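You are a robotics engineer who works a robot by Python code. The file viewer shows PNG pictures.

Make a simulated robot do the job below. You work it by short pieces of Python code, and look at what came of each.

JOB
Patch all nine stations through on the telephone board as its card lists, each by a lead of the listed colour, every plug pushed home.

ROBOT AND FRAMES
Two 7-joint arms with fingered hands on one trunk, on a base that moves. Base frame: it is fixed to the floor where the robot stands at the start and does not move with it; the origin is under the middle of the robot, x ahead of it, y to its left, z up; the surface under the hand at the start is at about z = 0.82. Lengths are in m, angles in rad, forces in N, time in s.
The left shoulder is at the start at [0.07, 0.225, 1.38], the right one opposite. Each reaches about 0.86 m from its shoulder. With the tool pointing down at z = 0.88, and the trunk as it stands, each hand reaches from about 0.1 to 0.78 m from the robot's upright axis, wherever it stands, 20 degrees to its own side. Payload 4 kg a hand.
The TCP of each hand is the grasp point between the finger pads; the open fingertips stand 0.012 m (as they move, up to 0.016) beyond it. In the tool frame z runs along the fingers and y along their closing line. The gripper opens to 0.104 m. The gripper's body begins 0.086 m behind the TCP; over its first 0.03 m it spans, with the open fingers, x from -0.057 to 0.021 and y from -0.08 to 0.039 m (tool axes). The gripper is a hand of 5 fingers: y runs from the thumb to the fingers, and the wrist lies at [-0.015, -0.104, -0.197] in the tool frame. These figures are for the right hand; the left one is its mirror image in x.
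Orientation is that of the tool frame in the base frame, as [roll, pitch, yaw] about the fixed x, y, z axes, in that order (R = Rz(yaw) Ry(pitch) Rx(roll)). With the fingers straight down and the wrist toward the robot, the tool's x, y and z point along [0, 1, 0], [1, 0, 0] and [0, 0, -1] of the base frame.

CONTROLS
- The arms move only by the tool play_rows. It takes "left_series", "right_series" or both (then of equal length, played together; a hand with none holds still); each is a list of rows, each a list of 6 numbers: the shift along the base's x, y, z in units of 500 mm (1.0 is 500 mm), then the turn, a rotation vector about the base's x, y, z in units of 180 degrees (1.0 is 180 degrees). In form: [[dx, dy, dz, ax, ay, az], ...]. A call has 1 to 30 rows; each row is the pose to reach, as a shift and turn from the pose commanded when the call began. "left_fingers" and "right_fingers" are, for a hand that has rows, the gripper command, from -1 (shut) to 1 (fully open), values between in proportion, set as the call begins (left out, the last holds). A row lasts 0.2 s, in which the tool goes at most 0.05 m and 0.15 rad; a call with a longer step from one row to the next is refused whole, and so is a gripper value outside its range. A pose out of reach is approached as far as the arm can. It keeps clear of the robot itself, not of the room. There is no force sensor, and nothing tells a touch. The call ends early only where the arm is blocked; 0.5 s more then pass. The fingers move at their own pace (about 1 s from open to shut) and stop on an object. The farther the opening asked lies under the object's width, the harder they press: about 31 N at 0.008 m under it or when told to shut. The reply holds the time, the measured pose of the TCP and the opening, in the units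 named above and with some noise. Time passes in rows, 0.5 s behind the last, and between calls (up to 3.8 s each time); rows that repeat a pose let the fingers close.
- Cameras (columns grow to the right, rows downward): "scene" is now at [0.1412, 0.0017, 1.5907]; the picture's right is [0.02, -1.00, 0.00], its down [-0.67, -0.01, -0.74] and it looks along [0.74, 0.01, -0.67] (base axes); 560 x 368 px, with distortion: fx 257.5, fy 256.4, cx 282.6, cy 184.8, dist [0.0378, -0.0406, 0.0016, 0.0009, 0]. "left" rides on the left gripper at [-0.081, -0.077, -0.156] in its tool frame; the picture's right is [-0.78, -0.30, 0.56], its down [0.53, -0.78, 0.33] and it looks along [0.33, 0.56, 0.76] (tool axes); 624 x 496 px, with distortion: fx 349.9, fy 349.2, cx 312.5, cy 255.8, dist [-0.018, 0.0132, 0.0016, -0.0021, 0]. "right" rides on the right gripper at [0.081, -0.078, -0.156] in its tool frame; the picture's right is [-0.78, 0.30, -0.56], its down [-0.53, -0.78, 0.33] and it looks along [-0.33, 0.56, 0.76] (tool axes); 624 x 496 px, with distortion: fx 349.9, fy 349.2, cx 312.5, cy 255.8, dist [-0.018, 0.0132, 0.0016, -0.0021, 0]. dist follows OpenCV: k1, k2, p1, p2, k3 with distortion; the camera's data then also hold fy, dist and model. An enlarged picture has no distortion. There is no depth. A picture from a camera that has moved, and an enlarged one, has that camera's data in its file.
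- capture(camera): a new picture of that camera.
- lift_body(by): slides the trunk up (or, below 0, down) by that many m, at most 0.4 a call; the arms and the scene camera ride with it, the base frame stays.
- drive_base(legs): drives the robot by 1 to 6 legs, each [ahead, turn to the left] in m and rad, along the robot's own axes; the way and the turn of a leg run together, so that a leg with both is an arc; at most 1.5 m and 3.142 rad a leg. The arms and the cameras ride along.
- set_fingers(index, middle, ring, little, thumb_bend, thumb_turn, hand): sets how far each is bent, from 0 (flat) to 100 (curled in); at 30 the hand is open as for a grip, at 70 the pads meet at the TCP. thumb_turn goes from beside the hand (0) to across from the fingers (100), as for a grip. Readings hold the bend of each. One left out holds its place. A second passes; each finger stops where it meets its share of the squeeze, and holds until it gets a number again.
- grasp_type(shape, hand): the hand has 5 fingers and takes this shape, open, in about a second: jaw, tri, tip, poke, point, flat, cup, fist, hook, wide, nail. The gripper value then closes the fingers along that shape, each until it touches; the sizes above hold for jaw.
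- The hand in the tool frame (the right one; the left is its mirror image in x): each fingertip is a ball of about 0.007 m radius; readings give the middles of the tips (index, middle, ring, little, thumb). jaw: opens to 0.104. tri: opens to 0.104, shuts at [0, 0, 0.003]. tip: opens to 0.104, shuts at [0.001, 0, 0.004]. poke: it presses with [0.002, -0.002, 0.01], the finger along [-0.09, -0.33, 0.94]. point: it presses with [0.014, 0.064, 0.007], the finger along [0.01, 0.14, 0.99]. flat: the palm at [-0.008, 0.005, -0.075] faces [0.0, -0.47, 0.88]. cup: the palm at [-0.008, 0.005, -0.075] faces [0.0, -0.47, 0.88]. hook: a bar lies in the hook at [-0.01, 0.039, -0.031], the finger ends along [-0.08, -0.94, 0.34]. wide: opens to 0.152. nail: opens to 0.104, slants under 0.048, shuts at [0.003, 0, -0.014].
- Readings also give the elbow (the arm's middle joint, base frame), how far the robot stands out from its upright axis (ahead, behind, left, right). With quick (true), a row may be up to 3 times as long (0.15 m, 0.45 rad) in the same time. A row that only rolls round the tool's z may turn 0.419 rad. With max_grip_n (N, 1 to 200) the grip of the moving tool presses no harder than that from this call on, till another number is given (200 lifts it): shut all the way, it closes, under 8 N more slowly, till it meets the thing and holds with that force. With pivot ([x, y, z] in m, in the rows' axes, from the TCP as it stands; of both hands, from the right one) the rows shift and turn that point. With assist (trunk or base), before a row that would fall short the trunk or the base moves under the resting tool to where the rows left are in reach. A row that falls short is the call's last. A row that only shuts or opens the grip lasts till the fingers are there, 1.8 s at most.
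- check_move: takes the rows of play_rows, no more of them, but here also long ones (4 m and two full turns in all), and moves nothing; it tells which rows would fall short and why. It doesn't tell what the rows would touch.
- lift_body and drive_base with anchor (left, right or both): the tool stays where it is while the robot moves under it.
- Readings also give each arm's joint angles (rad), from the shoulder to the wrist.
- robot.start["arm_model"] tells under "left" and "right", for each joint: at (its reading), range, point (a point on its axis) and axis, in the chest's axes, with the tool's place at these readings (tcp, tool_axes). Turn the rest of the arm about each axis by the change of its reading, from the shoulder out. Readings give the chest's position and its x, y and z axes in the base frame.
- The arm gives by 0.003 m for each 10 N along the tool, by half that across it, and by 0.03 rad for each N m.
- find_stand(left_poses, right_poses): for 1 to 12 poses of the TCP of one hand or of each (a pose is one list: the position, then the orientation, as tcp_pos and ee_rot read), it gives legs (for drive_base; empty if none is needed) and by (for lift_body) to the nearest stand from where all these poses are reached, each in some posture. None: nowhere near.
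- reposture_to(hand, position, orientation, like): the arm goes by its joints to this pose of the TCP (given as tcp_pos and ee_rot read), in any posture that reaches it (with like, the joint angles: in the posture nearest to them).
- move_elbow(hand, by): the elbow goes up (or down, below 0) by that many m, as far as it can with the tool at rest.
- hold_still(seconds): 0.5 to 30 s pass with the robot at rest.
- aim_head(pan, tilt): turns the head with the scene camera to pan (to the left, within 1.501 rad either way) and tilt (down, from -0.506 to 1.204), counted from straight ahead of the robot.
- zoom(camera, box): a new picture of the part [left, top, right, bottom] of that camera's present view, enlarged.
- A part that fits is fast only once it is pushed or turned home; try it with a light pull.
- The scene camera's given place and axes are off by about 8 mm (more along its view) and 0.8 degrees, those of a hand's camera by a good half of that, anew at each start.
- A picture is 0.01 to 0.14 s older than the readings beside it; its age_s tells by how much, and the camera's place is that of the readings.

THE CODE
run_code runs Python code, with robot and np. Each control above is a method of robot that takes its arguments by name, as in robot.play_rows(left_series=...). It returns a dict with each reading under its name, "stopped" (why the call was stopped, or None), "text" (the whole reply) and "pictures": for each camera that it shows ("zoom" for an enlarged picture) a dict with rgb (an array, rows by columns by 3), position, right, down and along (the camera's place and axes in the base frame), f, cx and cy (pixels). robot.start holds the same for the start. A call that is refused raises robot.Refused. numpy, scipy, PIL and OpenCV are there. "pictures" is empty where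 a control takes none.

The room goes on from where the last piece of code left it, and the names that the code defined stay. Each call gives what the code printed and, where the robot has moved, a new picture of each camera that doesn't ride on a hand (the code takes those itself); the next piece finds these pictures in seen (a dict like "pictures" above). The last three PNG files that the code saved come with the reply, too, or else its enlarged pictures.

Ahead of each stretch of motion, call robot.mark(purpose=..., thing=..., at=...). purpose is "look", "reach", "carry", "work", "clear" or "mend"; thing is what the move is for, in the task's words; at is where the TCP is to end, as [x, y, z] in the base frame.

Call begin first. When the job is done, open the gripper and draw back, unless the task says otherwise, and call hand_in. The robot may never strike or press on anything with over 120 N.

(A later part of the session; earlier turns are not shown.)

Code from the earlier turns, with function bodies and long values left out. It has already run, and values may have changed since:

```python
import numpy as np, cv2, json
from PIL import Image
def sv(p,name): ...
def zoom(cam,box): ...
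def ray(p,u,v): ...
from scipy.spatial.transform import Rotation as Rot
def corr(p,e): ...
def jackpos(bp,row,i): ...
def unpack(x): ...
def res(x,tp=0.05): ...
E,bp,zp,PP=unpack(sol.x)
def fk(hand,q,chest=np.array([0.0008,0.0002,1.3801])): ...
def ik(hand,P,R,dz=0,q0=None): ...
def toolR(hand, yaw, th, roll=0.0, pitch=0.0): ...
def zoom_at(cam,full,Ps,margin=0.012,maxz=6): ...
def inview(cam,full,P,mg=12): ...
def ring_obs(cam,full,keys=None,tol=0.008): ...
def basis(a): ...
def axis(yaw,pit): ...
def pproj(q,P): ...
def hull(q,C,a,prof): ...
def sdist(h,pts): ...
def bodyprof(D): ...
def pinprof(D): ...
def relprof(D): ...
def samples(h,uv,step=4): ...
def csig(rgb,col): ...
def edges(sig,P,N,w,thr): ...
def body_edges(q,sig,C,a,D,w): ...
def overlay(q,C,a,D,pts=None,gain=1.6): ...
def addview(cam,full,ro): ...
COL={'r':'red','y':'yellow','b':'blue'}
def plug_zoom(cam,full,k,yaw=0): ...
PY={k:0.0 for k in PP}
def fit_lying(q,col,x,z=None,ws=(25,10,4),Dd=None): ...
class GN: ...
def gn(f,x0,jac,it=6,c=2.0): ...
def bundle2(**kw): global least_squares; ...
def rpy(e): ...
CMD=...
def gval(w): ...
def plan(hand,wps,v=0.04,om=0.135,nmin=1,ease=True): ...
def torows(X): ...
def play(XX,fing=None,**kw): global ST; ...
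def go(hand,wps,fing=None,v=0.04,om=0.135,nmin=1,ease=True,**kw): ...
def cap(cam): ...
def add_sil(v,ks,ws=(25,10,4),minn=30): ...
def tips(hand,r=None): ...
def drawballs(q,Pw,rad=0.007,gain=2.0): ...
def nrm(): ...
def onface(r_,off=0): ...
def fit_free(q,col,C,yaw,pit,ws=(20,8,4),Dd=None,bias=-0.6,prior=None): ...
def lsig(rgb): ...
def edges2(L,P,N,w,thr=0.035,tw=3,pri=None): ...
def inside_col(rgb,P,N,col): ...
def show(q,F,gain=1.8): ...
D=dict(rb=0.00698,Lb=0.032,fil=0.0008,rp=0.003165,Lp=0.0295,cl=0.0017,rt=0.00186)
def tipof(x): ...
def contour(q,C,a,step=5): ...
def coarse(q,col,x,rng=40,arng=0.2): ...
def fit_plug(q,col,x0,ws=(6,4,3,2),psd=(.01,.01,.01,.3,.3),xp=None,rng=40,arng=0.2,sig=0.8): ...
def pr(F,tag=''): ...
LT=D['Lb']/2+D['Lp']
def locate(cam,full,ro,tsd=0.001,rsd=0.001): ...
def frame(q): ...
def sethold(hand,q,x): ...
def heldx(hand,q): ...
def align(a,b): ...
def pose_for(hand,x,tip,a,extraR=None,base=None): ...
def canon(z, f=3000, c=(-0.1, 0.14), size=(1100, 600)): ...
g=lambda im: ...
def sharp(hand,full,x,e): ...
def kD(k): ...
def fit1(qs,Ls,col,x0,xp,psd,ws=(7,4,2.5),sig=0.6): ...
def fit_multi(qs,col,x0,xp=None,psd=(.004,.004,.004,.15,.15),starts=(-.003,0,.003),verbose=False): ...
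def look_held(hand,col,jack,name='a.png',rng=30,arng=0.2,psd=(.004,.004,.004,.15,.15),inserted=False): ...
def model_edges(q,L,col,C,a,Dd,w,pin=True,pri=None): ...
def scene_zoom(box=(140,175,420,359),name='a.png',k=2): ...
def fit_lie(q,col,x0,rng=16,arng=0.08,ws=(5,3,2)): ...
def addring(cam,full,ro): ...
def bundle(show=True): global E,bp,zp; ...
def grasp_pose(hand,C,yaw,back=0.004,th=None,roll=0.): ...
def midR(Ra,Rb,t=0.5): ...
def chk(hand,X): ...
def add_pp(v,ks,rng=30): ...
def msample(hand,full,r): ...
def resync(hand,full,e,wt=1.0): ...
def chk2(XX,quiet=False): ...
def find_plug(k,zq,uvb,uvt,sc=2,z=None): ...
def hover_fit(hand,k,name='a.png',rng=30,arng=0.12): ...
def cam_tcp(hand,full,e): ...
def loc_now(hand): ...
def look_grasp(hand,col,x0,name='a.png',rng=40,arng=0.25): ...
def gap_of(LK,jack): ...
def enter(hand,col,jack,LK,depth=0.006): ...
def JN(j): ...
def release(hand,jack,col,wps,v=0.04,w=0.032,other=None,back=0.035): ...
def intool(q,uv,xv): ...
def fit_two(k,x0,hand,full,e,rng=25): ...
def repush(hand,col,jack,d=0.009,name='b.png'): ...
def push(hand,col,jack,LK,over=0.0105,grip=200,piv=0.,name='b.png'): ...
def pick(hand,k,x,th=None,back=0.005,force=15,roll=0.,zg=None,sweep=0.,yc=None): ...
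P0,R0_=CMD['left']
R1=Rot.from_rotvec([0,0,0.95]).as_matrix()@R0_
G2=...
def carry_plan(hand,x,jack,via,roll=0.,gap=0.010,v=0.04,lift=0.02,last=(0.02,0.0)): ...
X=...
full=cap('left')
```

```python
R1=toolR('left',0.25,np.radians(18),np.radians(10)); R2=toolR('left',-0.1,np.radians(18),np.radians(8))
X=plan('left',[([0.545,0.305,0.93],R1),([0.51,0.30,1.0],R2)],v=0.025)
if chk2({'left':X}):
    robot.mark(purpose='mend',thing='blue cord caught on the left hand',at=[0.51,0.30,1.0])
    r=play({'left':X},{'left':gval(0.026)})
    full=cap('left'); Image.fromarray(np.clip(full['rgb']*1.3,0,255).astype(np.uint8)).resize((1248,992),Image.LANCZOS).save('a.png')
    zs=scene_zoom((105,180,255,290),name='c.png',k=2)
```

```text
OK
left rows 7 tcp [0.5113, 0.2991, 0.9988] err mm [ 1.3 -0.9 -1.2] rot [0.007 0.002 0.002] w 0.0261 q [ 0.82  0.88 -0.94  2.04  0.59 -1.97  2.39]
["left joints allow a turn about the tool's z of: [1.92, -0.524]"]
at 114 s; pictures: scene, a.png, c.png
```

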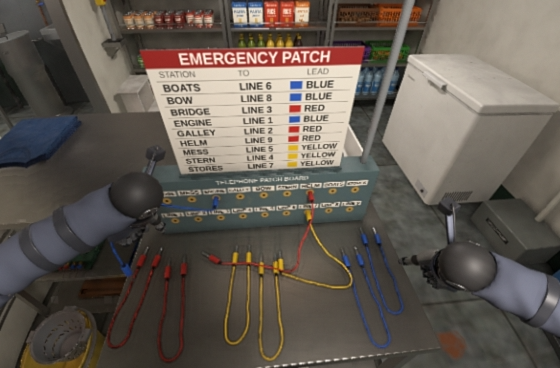

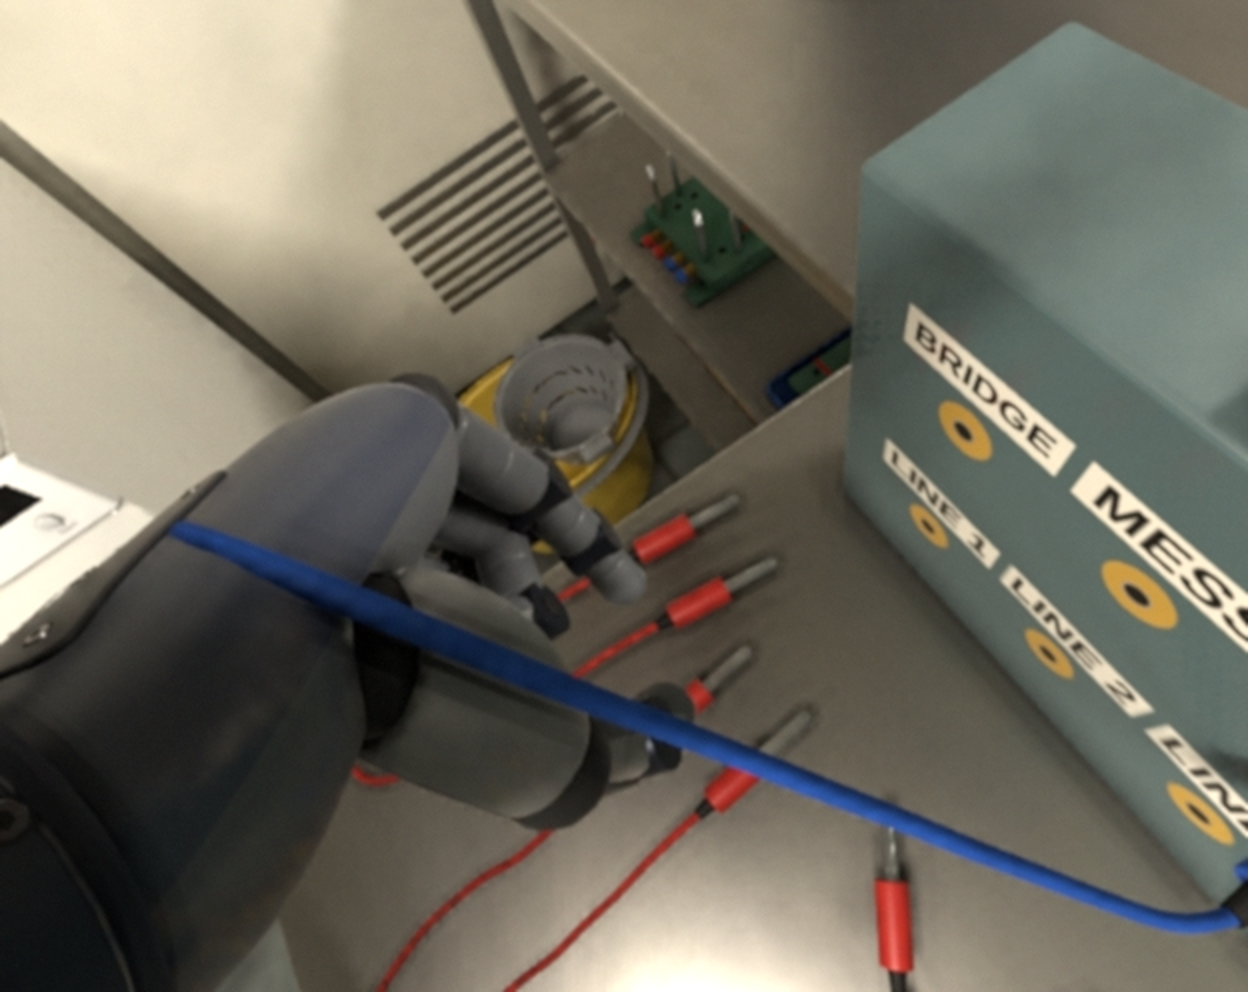

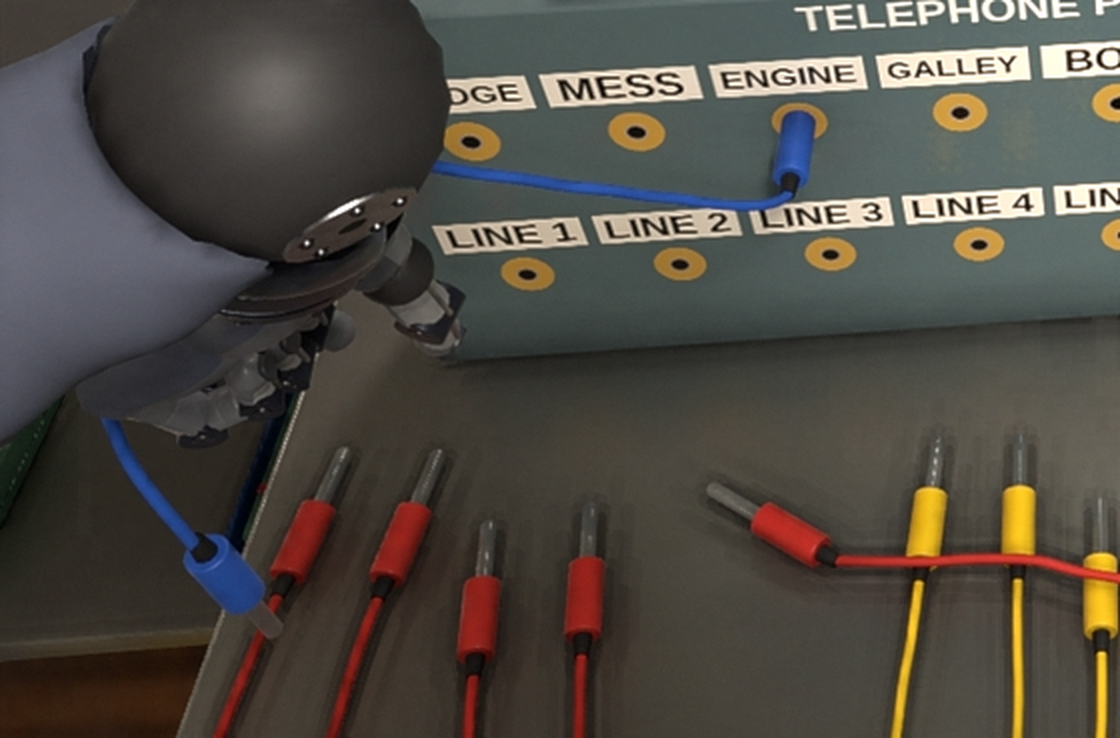

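```python
full=cap('scene'); z=zoom('scene',[85,235,178,296]); q=corr(z,E['scene'])
best=None
for dist in (0.50,0.53,0.56,0.59):
  o,d=ray(zs,226/2,574/2); C=o+d*dist/(d@zs['along'])
  o2,d2=ray(zs,276/2,632/2); b=d2@(o2-C); disc=b*b-((o2-C)@(o2-C)-LT**2); T=o2+d2*(-b+np.sqrt(max(disc,0))); a=(T-C)/np.linalg.norm(T-C)
  x0=np.r_[C,np.arctan2(a[1],a[0]),np.arcsin(a[2])]
  F=fit1([q],[lsig(q['rgb'])],'blue',x0,x0,(.03,.03,.03,.5,.5),ws=(4,3,2)); pr(F,dist); print(F['score'])
  if best is None or F['score']>best['score']: best=F
Image.fromarray(overlay(q,best['x'][:3],axis(*best['x'][3:5]),D,None,1.5)).resize((1120,738),Image.LANCZOS).save('a.png')
```

```text
0.5 [ 0.394   0.2845  1.0391  0.6721 -1.3808] tip [0.4007 0.2899 0.9944] 3 11 0.44
10.68208185465419
0.53 [ 0.4113  0.3061  1.0093  0.1867 -1.4653] tip [0.416  0.307  0.9641] 3 13 0.36
9.871851543740418
0.56 [ 0.4267  0.3237  0.9795  0.1514 -1.4691] tip [0.4313 0.3244 0.9342] 3 9 0.24
6.86694479258911
0.59 [ 0.445   0.3428  0.9478  0.0023 -1.5176] tip [0.4475 0.3428 0.9024] 4 8 0.26
7.388952186024634
at 118 s; pictures: a.png
```

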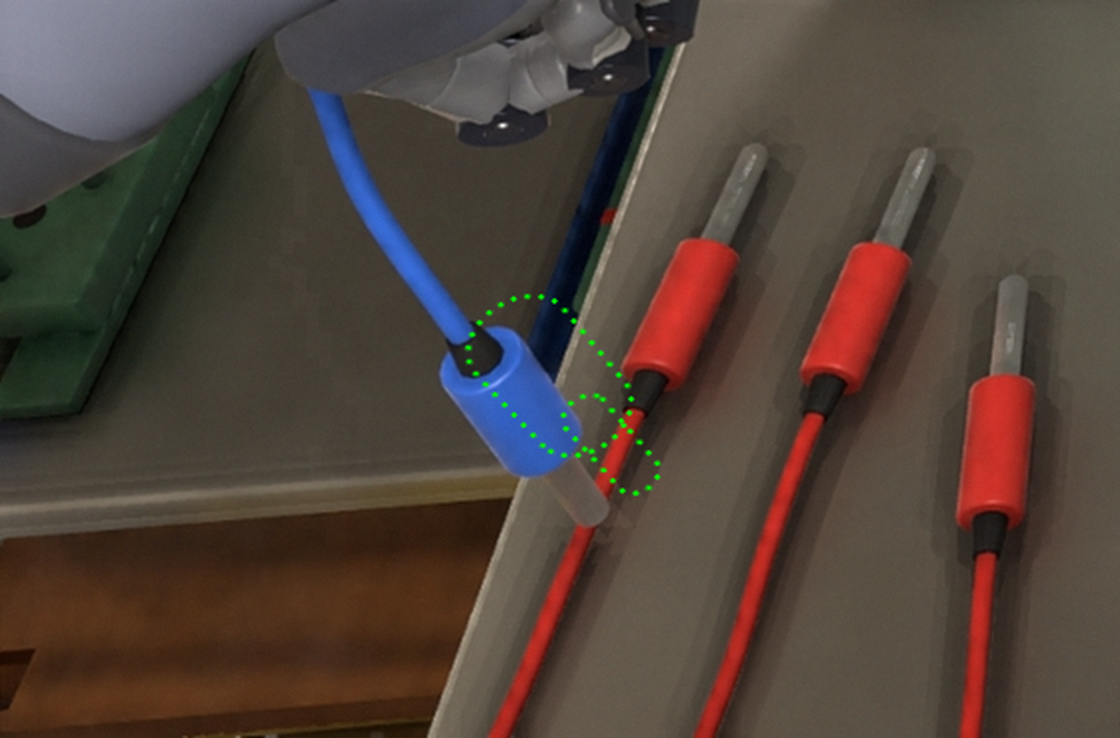

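```python
R0_=CMD['left'][1]; R1=toolR('left',-0.3,np.radians(14),np.radians(15)); R2=toolR('left',-0.45,np.radians(8),np.radians(55))
X=plan('left',[([0.50,0.255,0.90],R0_),([0.49,0.275,0.872],R1),([0.475,0.25,0.885],R2),([0.43,0.19,0.92],R2)],v=0.03,om=0.12); print(len(X))
if chk2({'left':X}):
    robot.mark(purpose='mend',thing='blue cord caught on the left hand',at=[0.43,0.19,0.92])
    r=play({'left':X})
    full=cap('left'); Image.fromarray(np.clip(full['rgb']*1.3,0,255).astype(np.uint8)).resize((1248,992),Image.LANCZOS).save('a.png')
    zs=scene_zoom((85,180,335,345),name='c.png',k=2)
```

```text
16
OK
left rows 16 tcp [0.4296, 0.1897, 0.9173] err mm [-0.4 -0.3 -2.7] rot [ 0.005 -0.005 -0.004] w 0.0261 q [ 0.61  0.98 -0.88  1.9   1.33 -1.37  1.93]
["left joints allow a turn about the tool's z of: [4.189, -1.571]"]
at 123 s; pictures: scene, a.png, c.png
```

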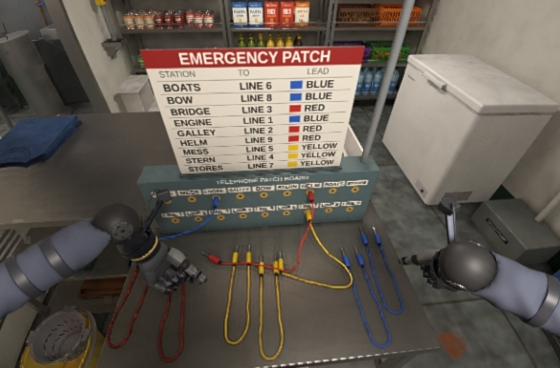

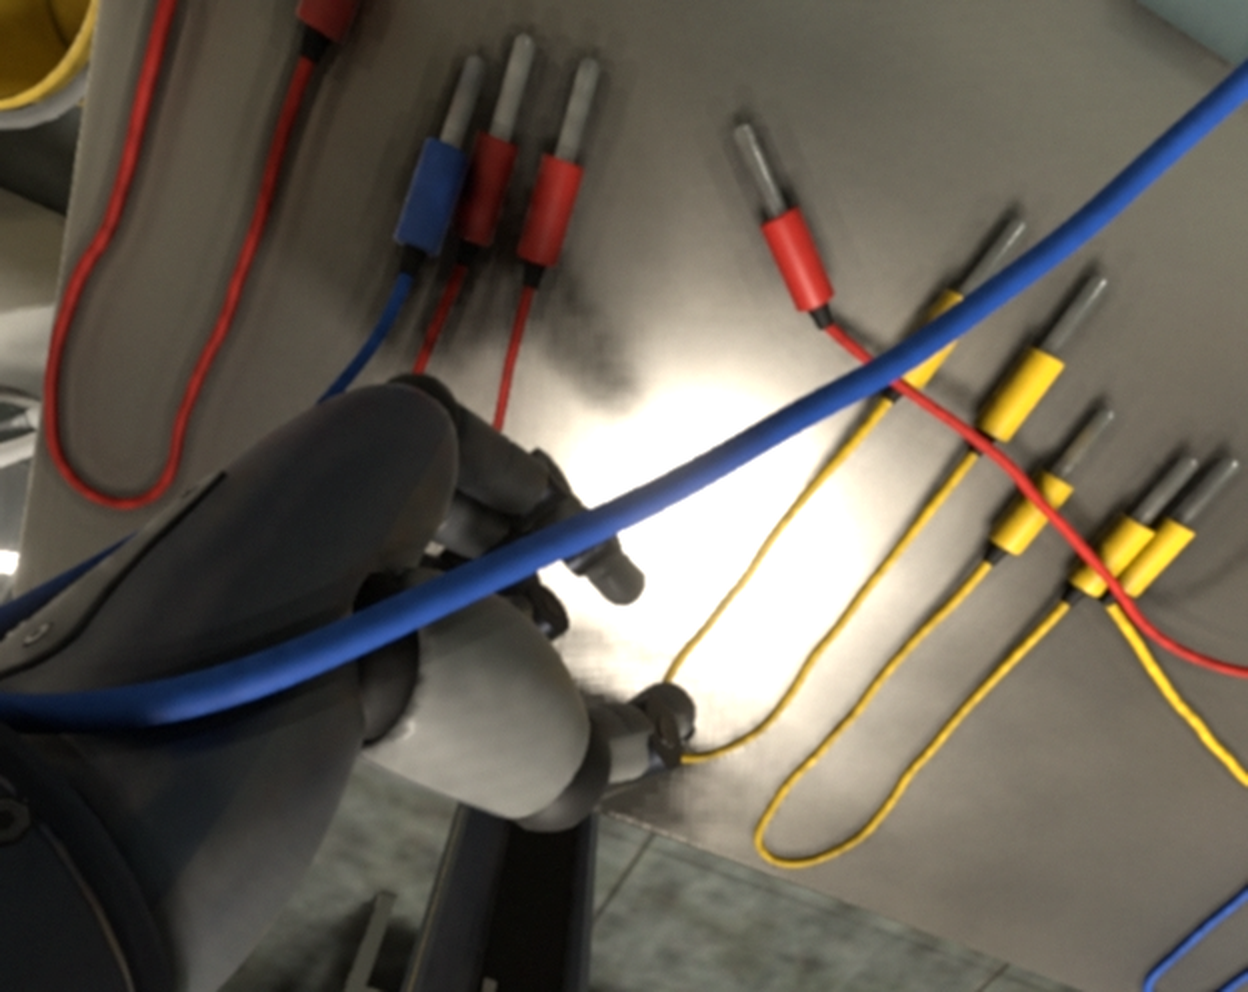

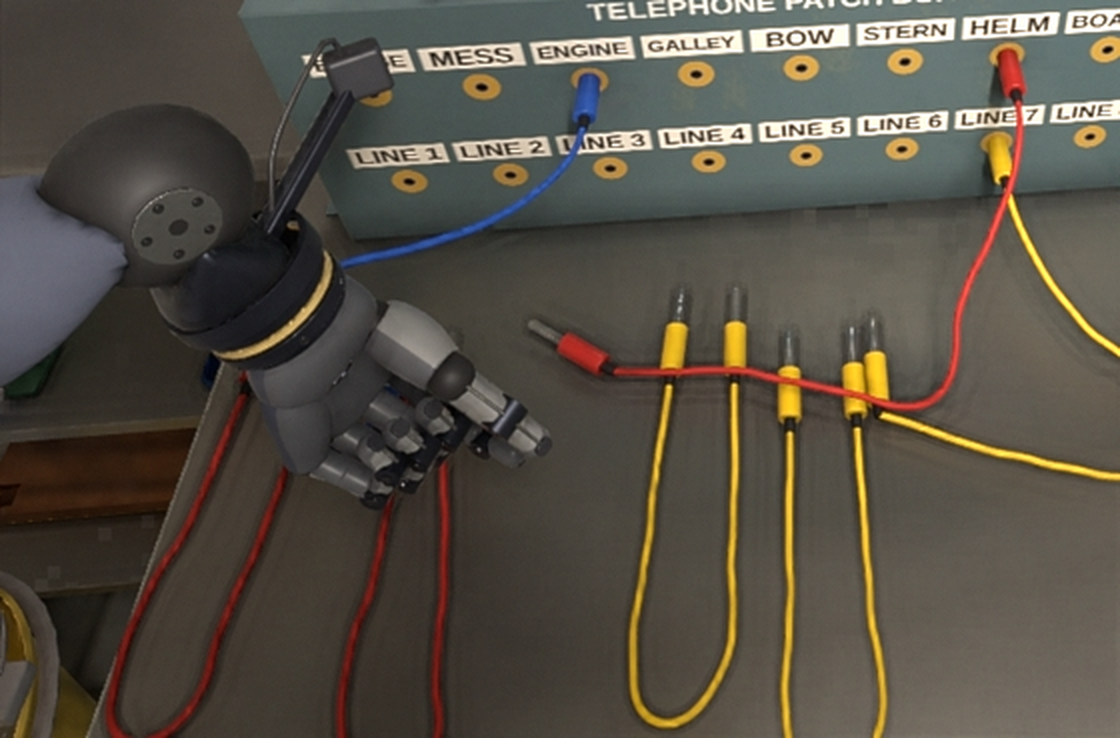

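```python
R2=toolR('left',-1.0,np.radians(8),np.radians(45))
X=plan('left',[([0.35,0.16,0.93],R2)],v=0.025,om=0.12); print(len(X))
if chk2({'left':X}):
    r=play({'left':X})
    full=cap('left'); Image.fromarray(np.clip(full['rgb']*1.3,0,255).astype(np.uint8)).resize((1248,992),Image.LANCZOS).save('a.png')
    zs=scene_zoom((85,180,335,345),name='c.png',k=2)
```

```text
6
OK
left rows 6 tcp [0.3506, 0.1595, 0.9288] err mm [ 0.6 -0.5 -1.2] rot [ 0.003  0.002 -0.002] w 0.0261 q [ 0.68  0.96 -1.02  2.15  1.19 -1.52  1.7 ]
["left joints allow a turn about the tool's z of: [4.189, -2.269]"]
at 124 s; pictures: scene, a.png, c.png
```

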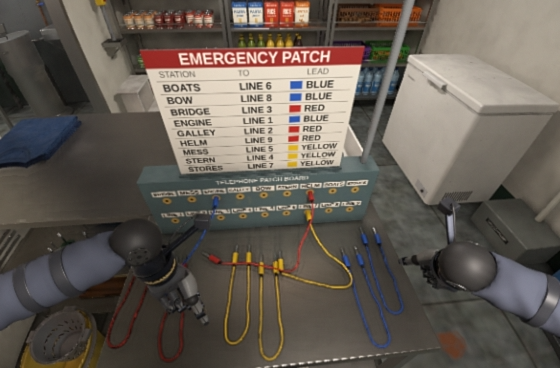

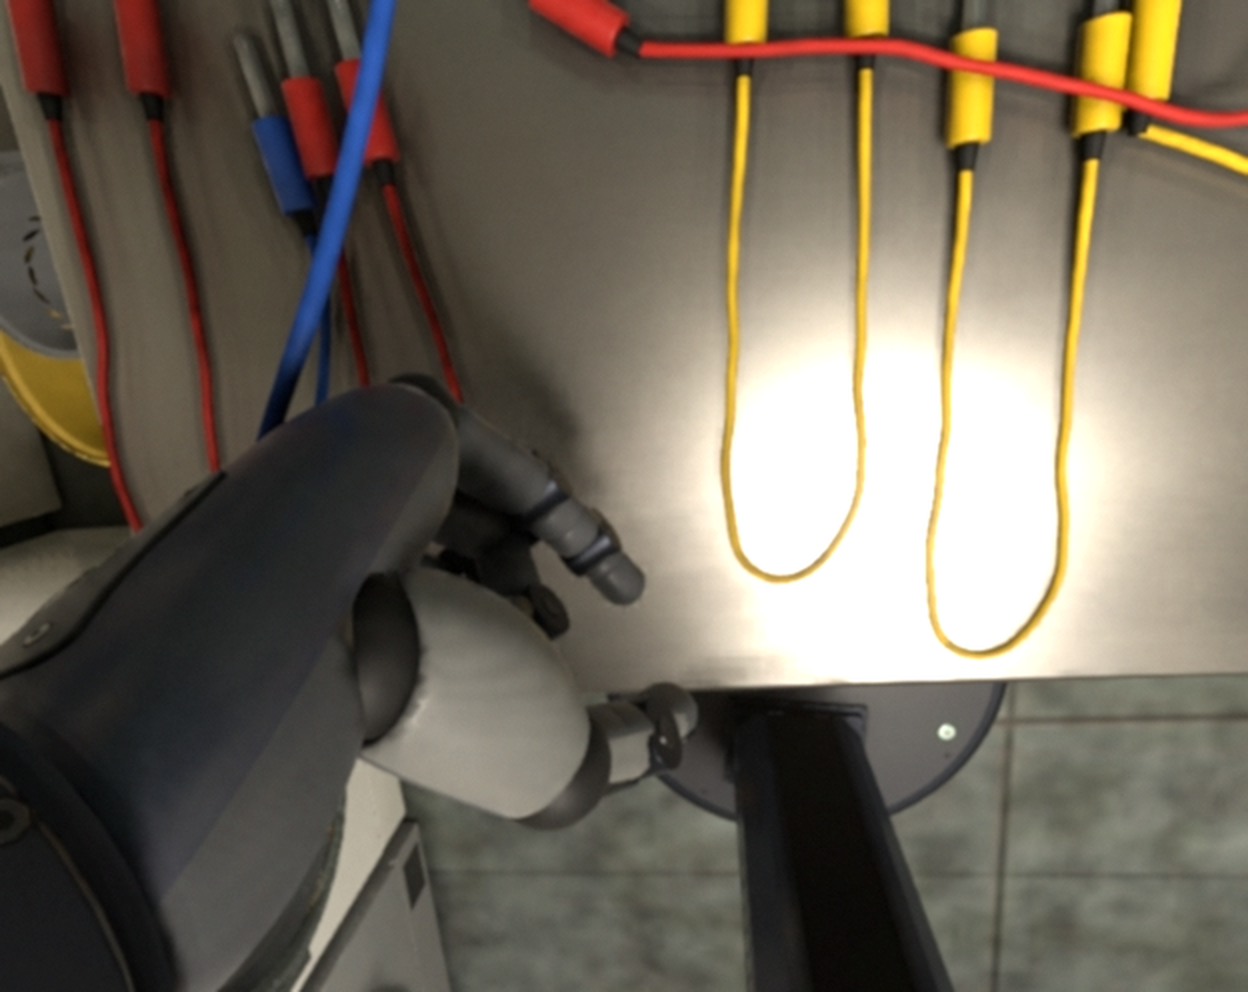

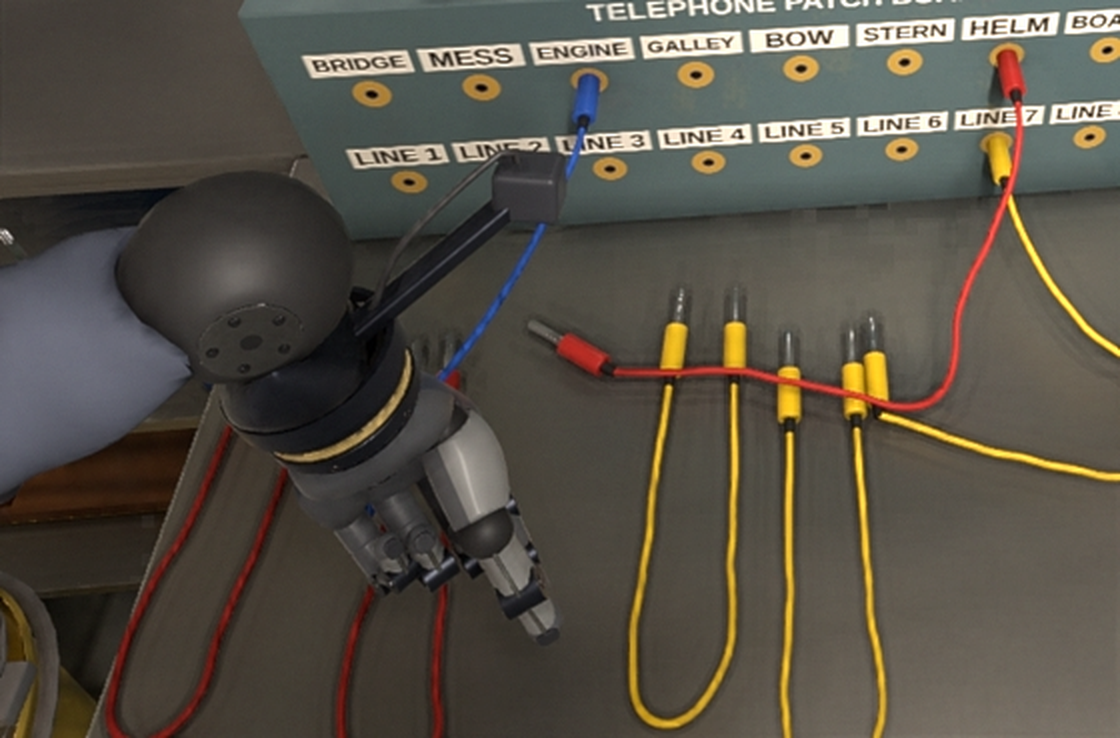

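```python
R0_=CMD['left'][1]; R2=toolR('left',0.1,np.radians(30),np.radians(15))
X=plan('left',[([0.33,0.20,1.0],midR(R0_,R2,0.15)),([0.36,0.33,1.01],midR(R0_,R2,0.5)),([0.43,0.41,0.95],midR(R0_,R2,0.85)),([0.46,0.40,0.89],R2)],v=0.04); print(len(X))
if chk2({'left':X}):
    robot.mark(purpose='mend',thing='dropped plug of the blue lead',at=[0.485,0.303,0.832])
    r=play({'left':X})
    full=cap('left'); Image.fromarray(np.clip(full['rgb']*1.3,0,255).astype(np.uint8)).resize((1248,992),Image.LANCZOS).save('a.png')
    zs=scene_zoom((85,180,335,345),name='c.png',k=2)
```

```text
13
OK
left rows 13 tcp [0.4592, 0.3989, 0.8881] err mm [-0.8 -1.1 -1.9] rot [0.002 0.002 0.002] w 0.0261 q [ 0.48  1.23 -1.03  2.05  0.43 -1.4   2.85]
["left joints allow a turn about the tool's z of: [2.094, -1.222]"]
at 127 s; pictures: scene, a.png, c.png
```

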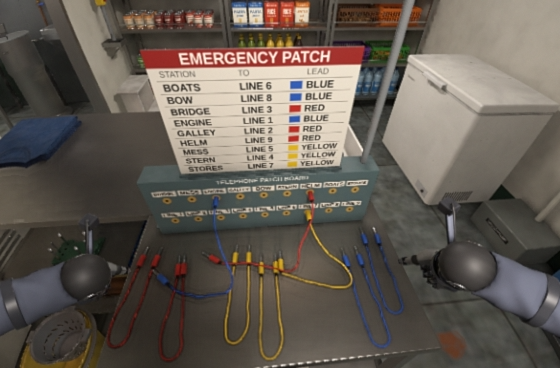

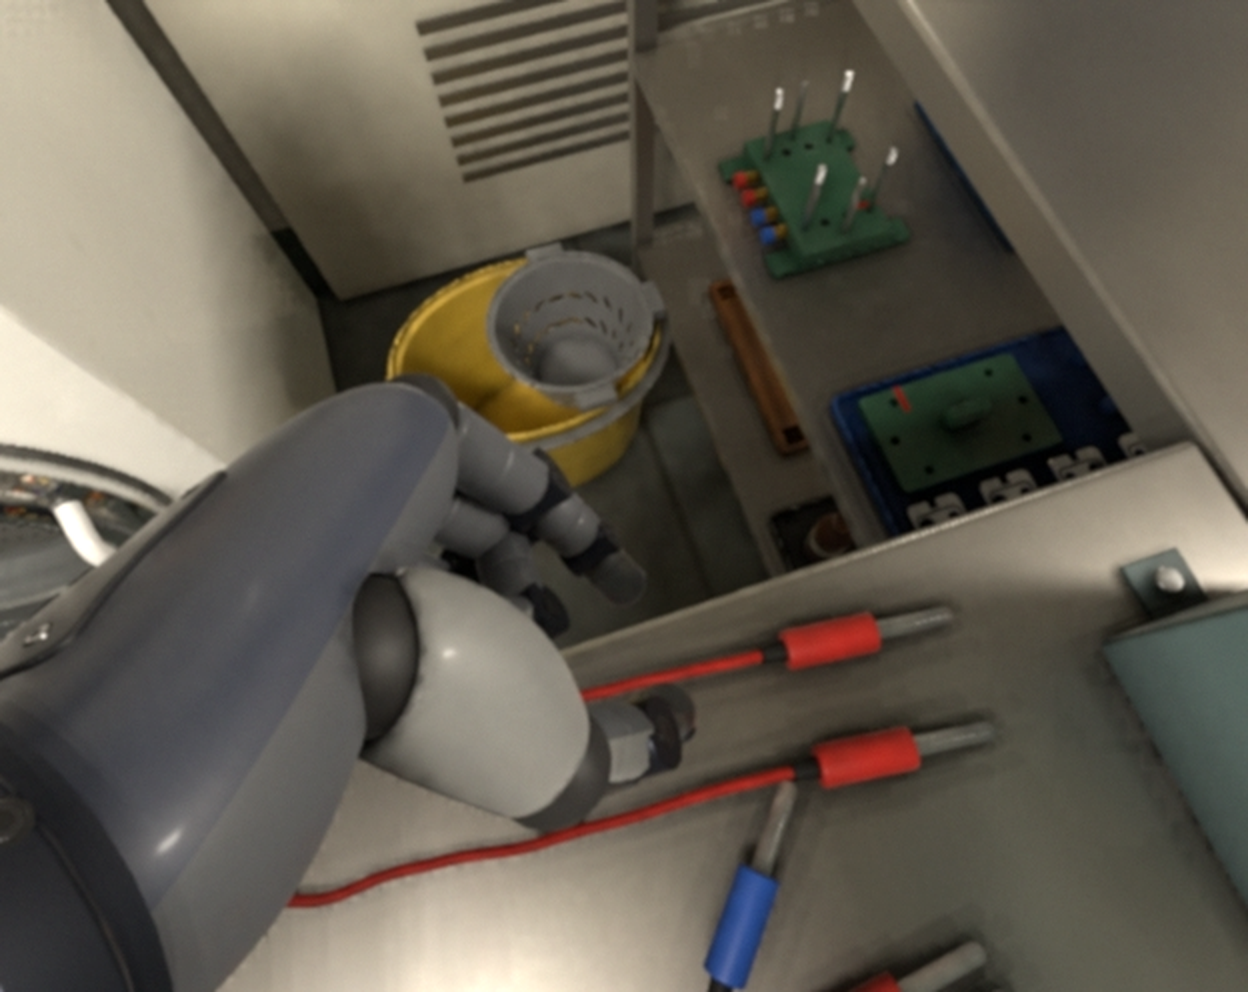

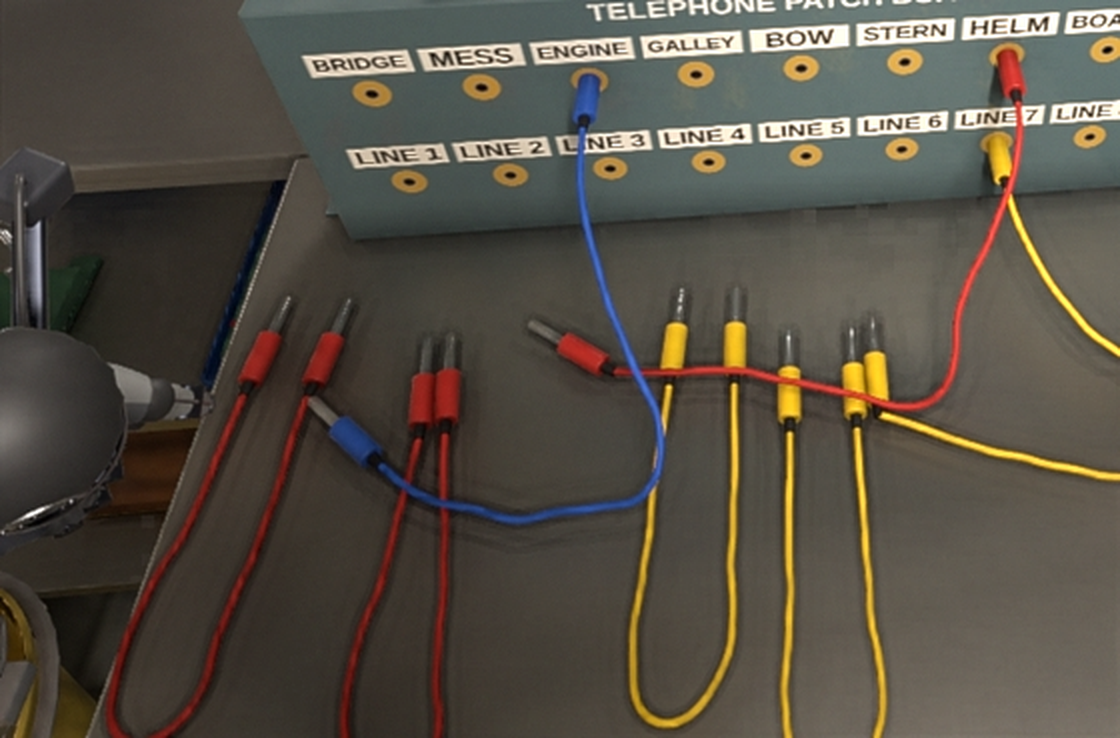

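```python
im=find_plug('b2',zs,(354,440),(310,400)); Image.fromarray(im).save('c.png')
full,e=loc_now('left'); Fb,im=fit_two('b2',np.r_[PP['b2'],zp,PY['b2'],0],'left',full,e); Image.fromarray(im).save('a.png')
for yw in (0.6,0.8,1.0,1.1):
  for thd in (24,30):
    Pg,Rg=grasp_pose('left',PP['b2'],yw,th=np.radians(thd))
    q_,e_,pts=ik('left',Pg,Rg,-0.1,q0=[0.2,0,0,1.6,-0.6,-1.5,2.3]); X=plan('left',[(Pg+[0,0,0.03],Rg),(Pg,Rg)])
    print(yw,thd,round(e_,3),q_.round(2),pts[3].round(2)); chk2({'left':X})
```

```text
b2 [ 0.4749  0.3164  0.8274  0.9369 -0.    ] {'side': (40, 40), 'front': (14, 14), 'rear': (5, 5), 'pin': (24, 24), 'tip': (7, 7)}
seen tcp [0.4592 0.4006 0.8895] -CMD mm [-0.8  0.6 -0.5] 0
b2 [0.4735 0.3163 0.8281 0.9558 0.0959] tip [0.4996 0.3533 0.8325] 149 106 0.22
{'side': (116, 118), 'front': (7, 12), 'rear': (26, 26), 'pin': (95, 95), 'tip': (11, 11)}
0.6 24 0.0 [ 0.16 -0.14 -0.01  1.61 -0.91 -1.8   2.14] [0.14 0.18 0.96]
OK
0.6 30 0.0 [ 0.12 -0.15 -0.04  1.63 -0.96 -1.73  2.23] [0.13 0.18 0.96]
OK
0.8 24 0.0 [ 0.25 -0.14  0.    1.5  -0.91 -1.92  2.31] [0.17 0.18 0.97]
OK
0.8 30 0.0 [ 0.21 -0.18 -0.    1.51 -0.99 -1.84  2.38] [0.16 0.17 0.97]
OK
1.0 24 0.0 [ 0.35 -0.22  0.13  1.38 -1.   -1.95  2.43] [0.2  0.15 0.98]
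["left hand would fall short: row 7, 8 (row 7: the arm would meet the robot's body; short by 0.007 m and 0.07 rad; another posture of the arm reaches the last pose; with assist the robot looks for a place from which the rows are in reach)"]
1.0 30 0.0 [ 0.31 -0.18  0.03  1.39 -0.97 -1.96  2.54] [0.19 0.17 0.98]
OK
1.1 24 0.0 [ 0.4  -0.26  0.22  1.32 -1.05 -1.96  2.49] [0.21 0.14 0.99]
["left hand would fall short: row 8, 9, 10 (row 8: the arm would meet the robot's body; short by 0.015 m and 0.157 rad; another posture of the arm reaches the last pose; with assist the robot looks for a place from which the rows are in reach)"]
1.1 30 0.0 [ 0.36 -0.24  0.13  1.32 -1.04 -1.96  2.59] [0.2  0.15 0.99]
["left hand would fall short: row 8, 9, 10 (row 8: the arm would meet the robot's body; short by 0.01 m and 0.105 rad; another posture of the arm reaches the last pose; with assist the robot looks for a place from which the rows are in reach)"]
at 127 s; pictures: scene, c.png, a.png
```

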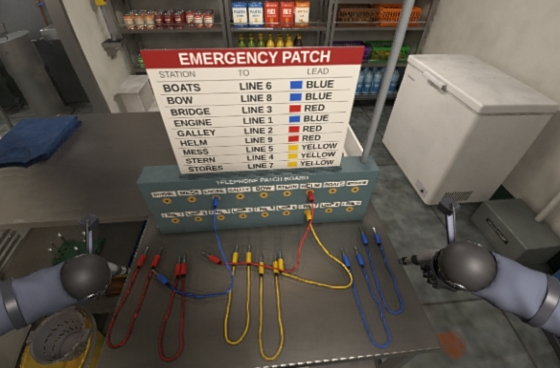

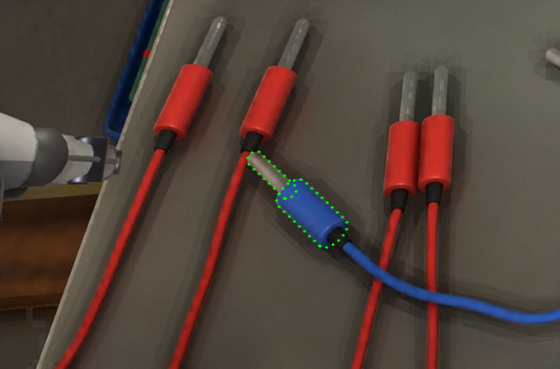

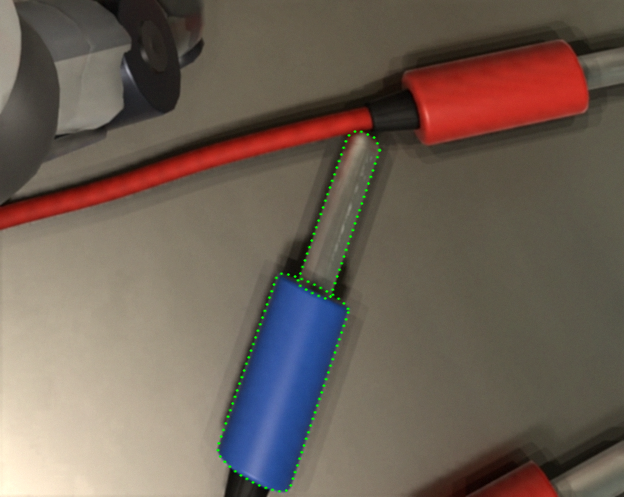

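```python
YC={'left':0.0,'right':0.0}; ZG=0.8325
Pg,Rg=grasp_pose('left',PP['b2'],0.90,back=0.005)
X=plan('left',[(Pg+[-0.003,0.02,0.045],midR(CMD['left'][1],Rg,0.75)),(Pg+[0,0,0.025],Rg)],v=0.035)
if chk2({'left':X}):
    r=play({'left':X},{'left':gval(0.028)})
    H=hover_fit('left','b2'); sv(H['full'],'b.png')
```

```text
OK
left rows 8 tcp [0.47, 0.3115, 0.8569] err mm [ 0.2 -0.2 -0.6] rot [0.002 0.001 0.004] w 0.0279 q [ 0.27 -0.12 -0.07  1.52 -0.92 -2.01  2.44]
["left joints allow a turn about the tool's z of: [6.283, 0.0]"]
rings [] e [0. 0. 0. 0. 0. 0.] res 0.0
lying [0.4737 0.3182 0.8274 0.9392 0.    ] {'side': (82, 82), 'front': (26, 30), 'rear': (2, 18), 'pin': (102, 102), 'tip': (12, 16)} moved [-0.0011  0.0018  0.      0.0023  0.    ]
free [ 0.474   0.3177  0.8289  0.9401 -0.002 ] tip [0.5009 0.3544 0.8289] 127 116 0.12
true-CMD mm [-1.9  3.3  0.1]
at 131 s; pictures: scene, a.png, b.png
```

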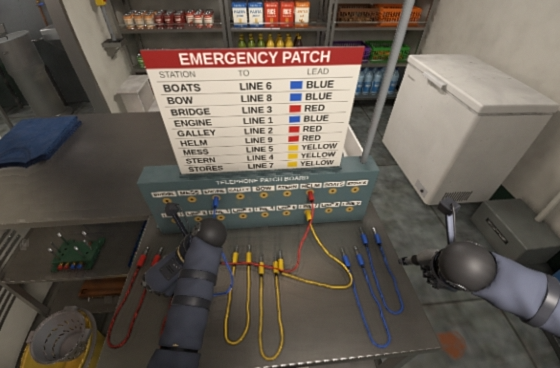

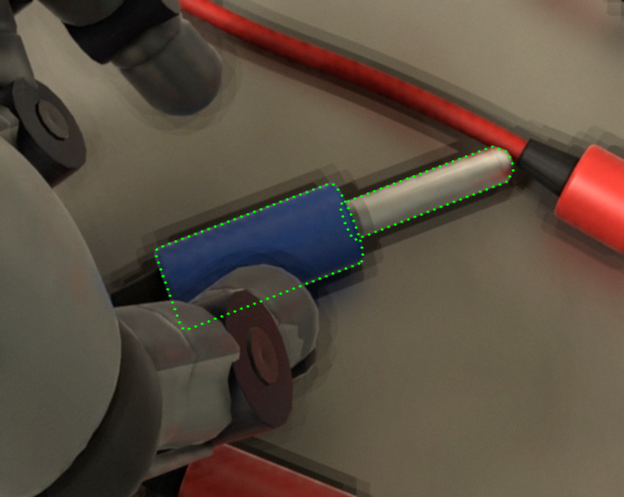

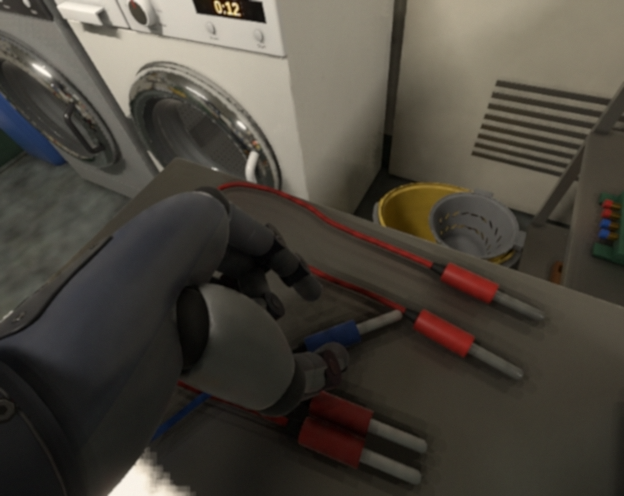

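```python
def pick(hand,k,x,th=None,back=0.005,force=4.5,roll=0.,zg=None,sweep=0.,yc=0.,side=0.,w=None):
    col=COL[k[0]]; a=axis(x[3],0); l=np.array([-a[1],a[0],0])
    Pg,Rg=grasp_pose(hand,x[:2],x[3]+yc,back=back,th=th,roll=roll); Pg=Pg+l*side
    if zg: Pg[2]=zg
    if sweep: wps=[(Pg-a*sweep+[0,0,0.010],Rg),(Pg-a*sweep*0.7+[0,0,0.003],Rg),(Pg+[0,0,0.0015],Rg),(Pg,Rg)]
    else: wps=[(Pg+[0,0,0.010],Rg),(Pg,Rg)]
    r=go(hand,wps,fing=None if w is None else gval(w),v=0.012 if sweep else 0.015)
    r=play({hand:np.zeros((3,6))},{hand:-1},max_grip_n=force); print(tips(hand)[[0,4]],r['time_s'])
    return look_grasp(hand,col,x,'a.png')
G=pick('left','b2',H['F']['x'],yc=-0.03,side=0.001,w=0.023)
X,Pt=carry_plan('left',G['F']['x'],('B',1),[([0.50,0.32,0.875],0.6)],roll=np.radians(10),lift=0.018); print(len(X)); chk2({'left':X})
```

```text
left rows 3 tcp [0.4703, 0.3099, 0.8329] err mm [ 2.4 -4.1  0.4] rot [ 0.004 -0.002  0.   ] w 0.0229 q [ 0.27 -0.06 -0.14  1.44 -0.82 -2.01  2.56]
["left joints allow a turn about the tool's z of: [6.283, -0.175]"]
left rows 3 tcp [0.4692, 0.3106, 0.8319] err mm [ 1.3 -3.4 -0.6] rot [ 0.003 -0.003  0.   ] w 0.0067 q [ 0.27 -0.06 -0.13  1.45 -0.82 -2.01  2.56]
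["left joints allow a turn about the tool's z of: [6.283, -0.175]"]
[[-0.001   0.0104  0.0037]
 [-0.0005 -0.0135  0.0027]] 133.5
seen tcp [0.468  0.3113 0.8331] -CMD mm [ 0.  -2.8  0.6] 0
grasp [ 0.474   0.3161  0.8278  0.9256 -0.0015] tip [0.5013 0.3525 0.8278] 339 331 0.27
 k 0.996 {'side': (231, 253), 'front': (71, 109), 'rear': (37, 37), 'pin': (304, 304), 'tip': (27, 28)} moved [ 0.0002 -0.0021  0.0004 -0.0136 -0.0015]
 pads mid: along -5.2 above axis 2.8 mm
9
OK
at 133 s; pictures: scene, a.png
```

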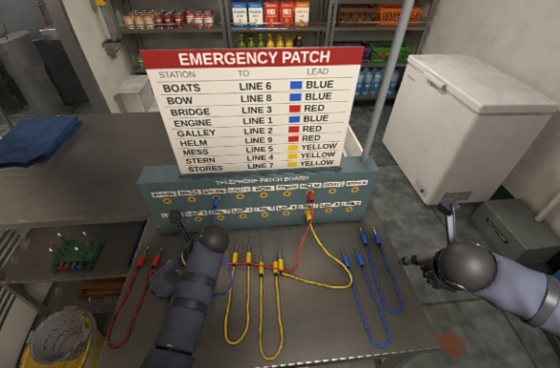

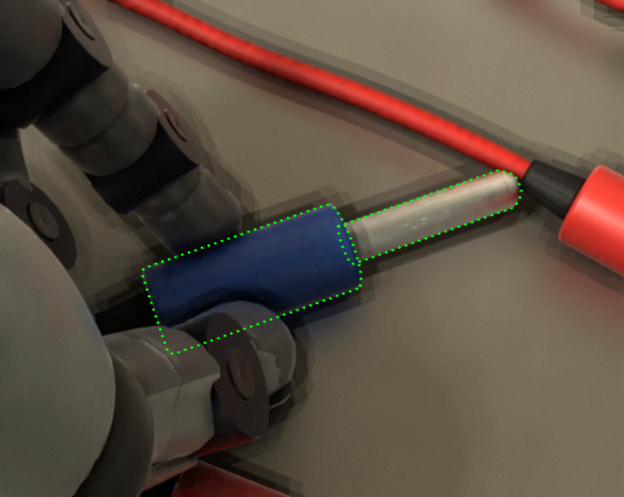

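```python
CMD['left'][0]=CMD['left'][0]+[0.0005,-0.003,0]
X,Pt=carry_plan('left',G['F']['x'],('B',1),[([0.50,0.32,0.875],0.6)],roll=np.radians(10),lift=0.018)
robot.mark(purpose='carry',thing='blue plug to LINE 1',at=Pt.tolist())
r=play({'left':X}); print(tips('left')[[0,4]])
LK=look_held('left','blue',('B',1),rng=50,arng=0.3); sv(LK['full'],'b.png'); zs=scene_zoom((85,180,335,345),name='c.png',k=2)
```

```text
left rows 9 tcp [0.5688, 0.3125, 0.8837] err mm [ 1.5 -1.2 -1. ] rot [-0.001  0.004 -0.002] w 0.0063 q [ 0.26  0.2  -0.18  1.71 -0.35 -1.62  1.96]
["left joints allow a turn about the tool's z of: [6.283, -3.142]"]
[[-0.0011  0.0113  0.0053]
 [ 0.0002 -0.0129  0.0038]]
rings ['T1', 'B1', 'B2'] e [ 0.      0.0006 -0.0007  0.0009 -0.0013 -0.    ] res 0.5
held [0.5764 0.3127 0.8784 0.0732 0.0147] tip [0.6218 0.316  0.8791] 329 318 0.37
 k 0.992 {'side': (214, 232), 'front': (84, 100), 'rear': (31, 35), 'pin': (289, 290), 'tip': (29, 29)} change in hand [-0.0001  0.0001 -0.0005 -0.0295  0.0199]
 tip-jack mm: along -8.5 left -1.2 up -1.3 | yaw err -0.031 pitch 0.015
at 136 s; pictures: scene, a.png, b.png, c.png
```

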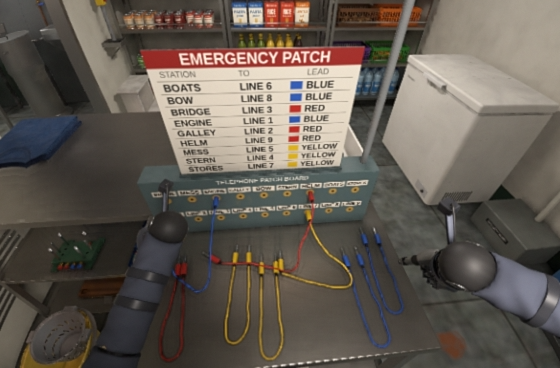

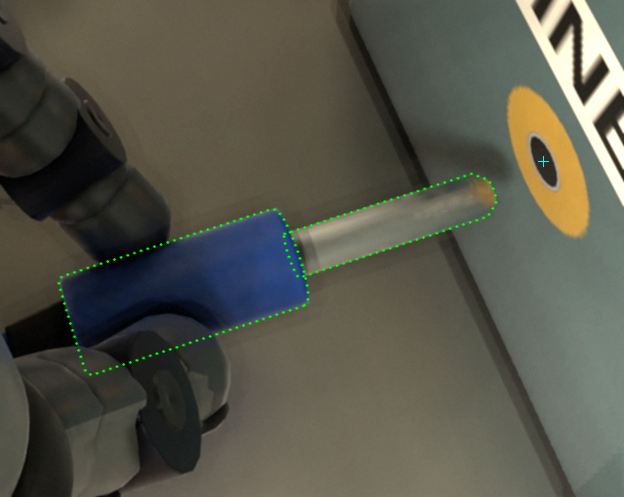

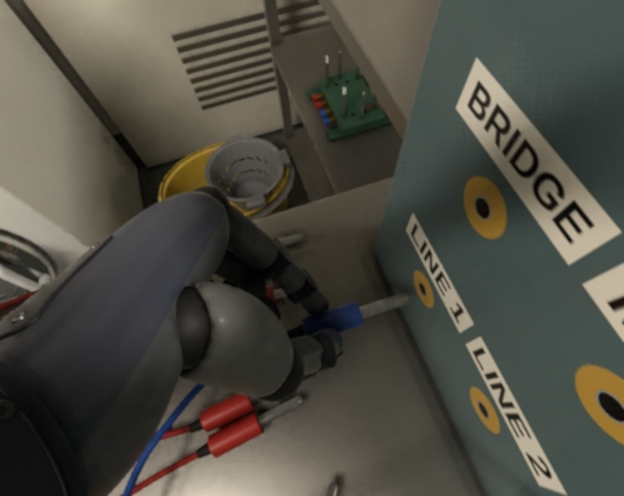

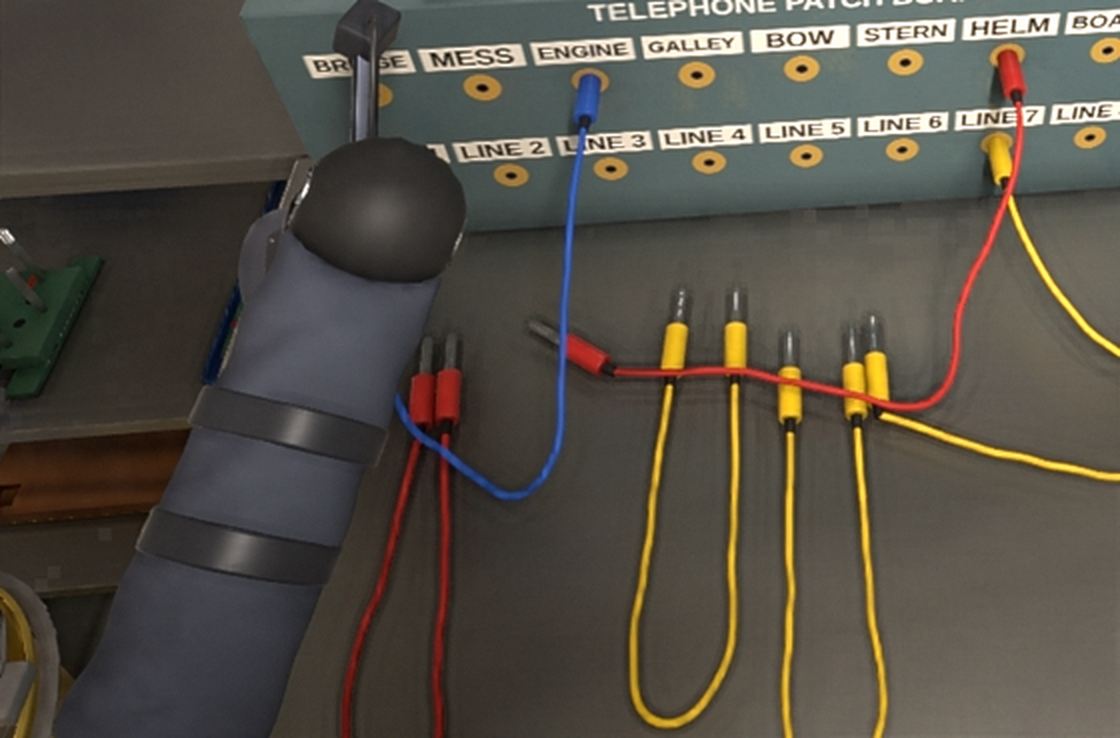

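```python
def enter(hand,col,jack,LK,depth=0.012):
    n=nrm(); J=jackpos(bp,*jack); Pa,Ra=pose_for(hand,LK['F']['x'],J-n*0.003,n)
    robot.mark(purpose='work',thing='%s plug into %s'%(col,JN(jack)),at=(Pa+n*0.033).tolist())
    X=plan(hand,[(Pa,Ra)],v=0.01); X2=np.repeat(X[-1:],3,0); X2[:,:3]+=np.outer([0.003,0.003+depth*0.4,0.003+depth],n)
    r=play({hand:np.r_[X,X2]})
    return look_held(hand,col,jack,inserted=True,rng=30,arng=0.15)
def insert(hand,col,jack,LK,piv=0.):
    LK=enter(hand,col,jack,LK)
    if gap_of(LK,jack)>0.006 and LK['F']['nb']>100:
        LK=push(hand,col,jack,LK,piv=piv)
    return LK
LK=insert('left','blue',('B',1),LK)
```

```text
left rows 4 tcp [0.5875, 0.3135, 0.8858] err mm [-0.2 -1.8 -1. ] rot [ 0.    -0.002 -0.004] w 0.0061 q [ 0.34  0.23 -0.23  1.62 -0.31 -1.64  2.03]
["left joints allow a turn about the tool's z of: [6.283, -2.967]"]
rings ['T1', 'T2', 'B2'] e [-0.0008  0.0012 -0.0002 -0.0015  0.0005 -0.001 ] res 0.2
held [0.5954 0.3135 0.8801 0.1145 0.06  ] tip [0.6405 0.3187 0.8828] 349 164 0.21
 k 0.994 {'side': (222, 248), 'front': (100, 112), 'rear': (27, 36), 'pin': (164, 196), 'tip': (0, 0)} change in hand [ 0.     -0.0002 -0.0007  0.011   0.0555]
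 tip-jack mm: along 10.4 left -0.5 up 2.5 | yaw err 0.010 pitch 0.060
left rows 7 tcp [0.617, 0.3186, 0.8909] err mm [7.9 0.5 3.9] rot [ 0.004 -0.017 -0.005] w 0.0 q [ 0.41  0.22 -0.23  1.53 -0.32 -1.6   2.02]
["left joints allow a turn about the tool's z of: [6.283, -2.618]"]
[[-0.0032  0.0029  0.004 ]
 [-0.0004 -0.0091  0.0028]]
rings ['T1', 'B2'] e [-0.0007 -0.0015 -0.003  -0.0001  0.0006 -0.0038] res 0.3
held [0.6159 0.3152 0.889  0.1013 0.059 ] tip [0.661  0.3198 0.8917] 46 0 0.04
 k 0.990 {'side': (44, 44), 'front': (0, 0), 'rear': (2, 2), 'pin': (0, 0), 'tip': (0, 0)} change in hand [-0.0079 -0.0014  0.0001 -0.0139 -0.0188]
 tip-jack mm: along 31.0 left -1.5 up 11.4 | yaw err -0.003 pitch 0.059
at 139 s; pictures: scene, a.png, b.png
```

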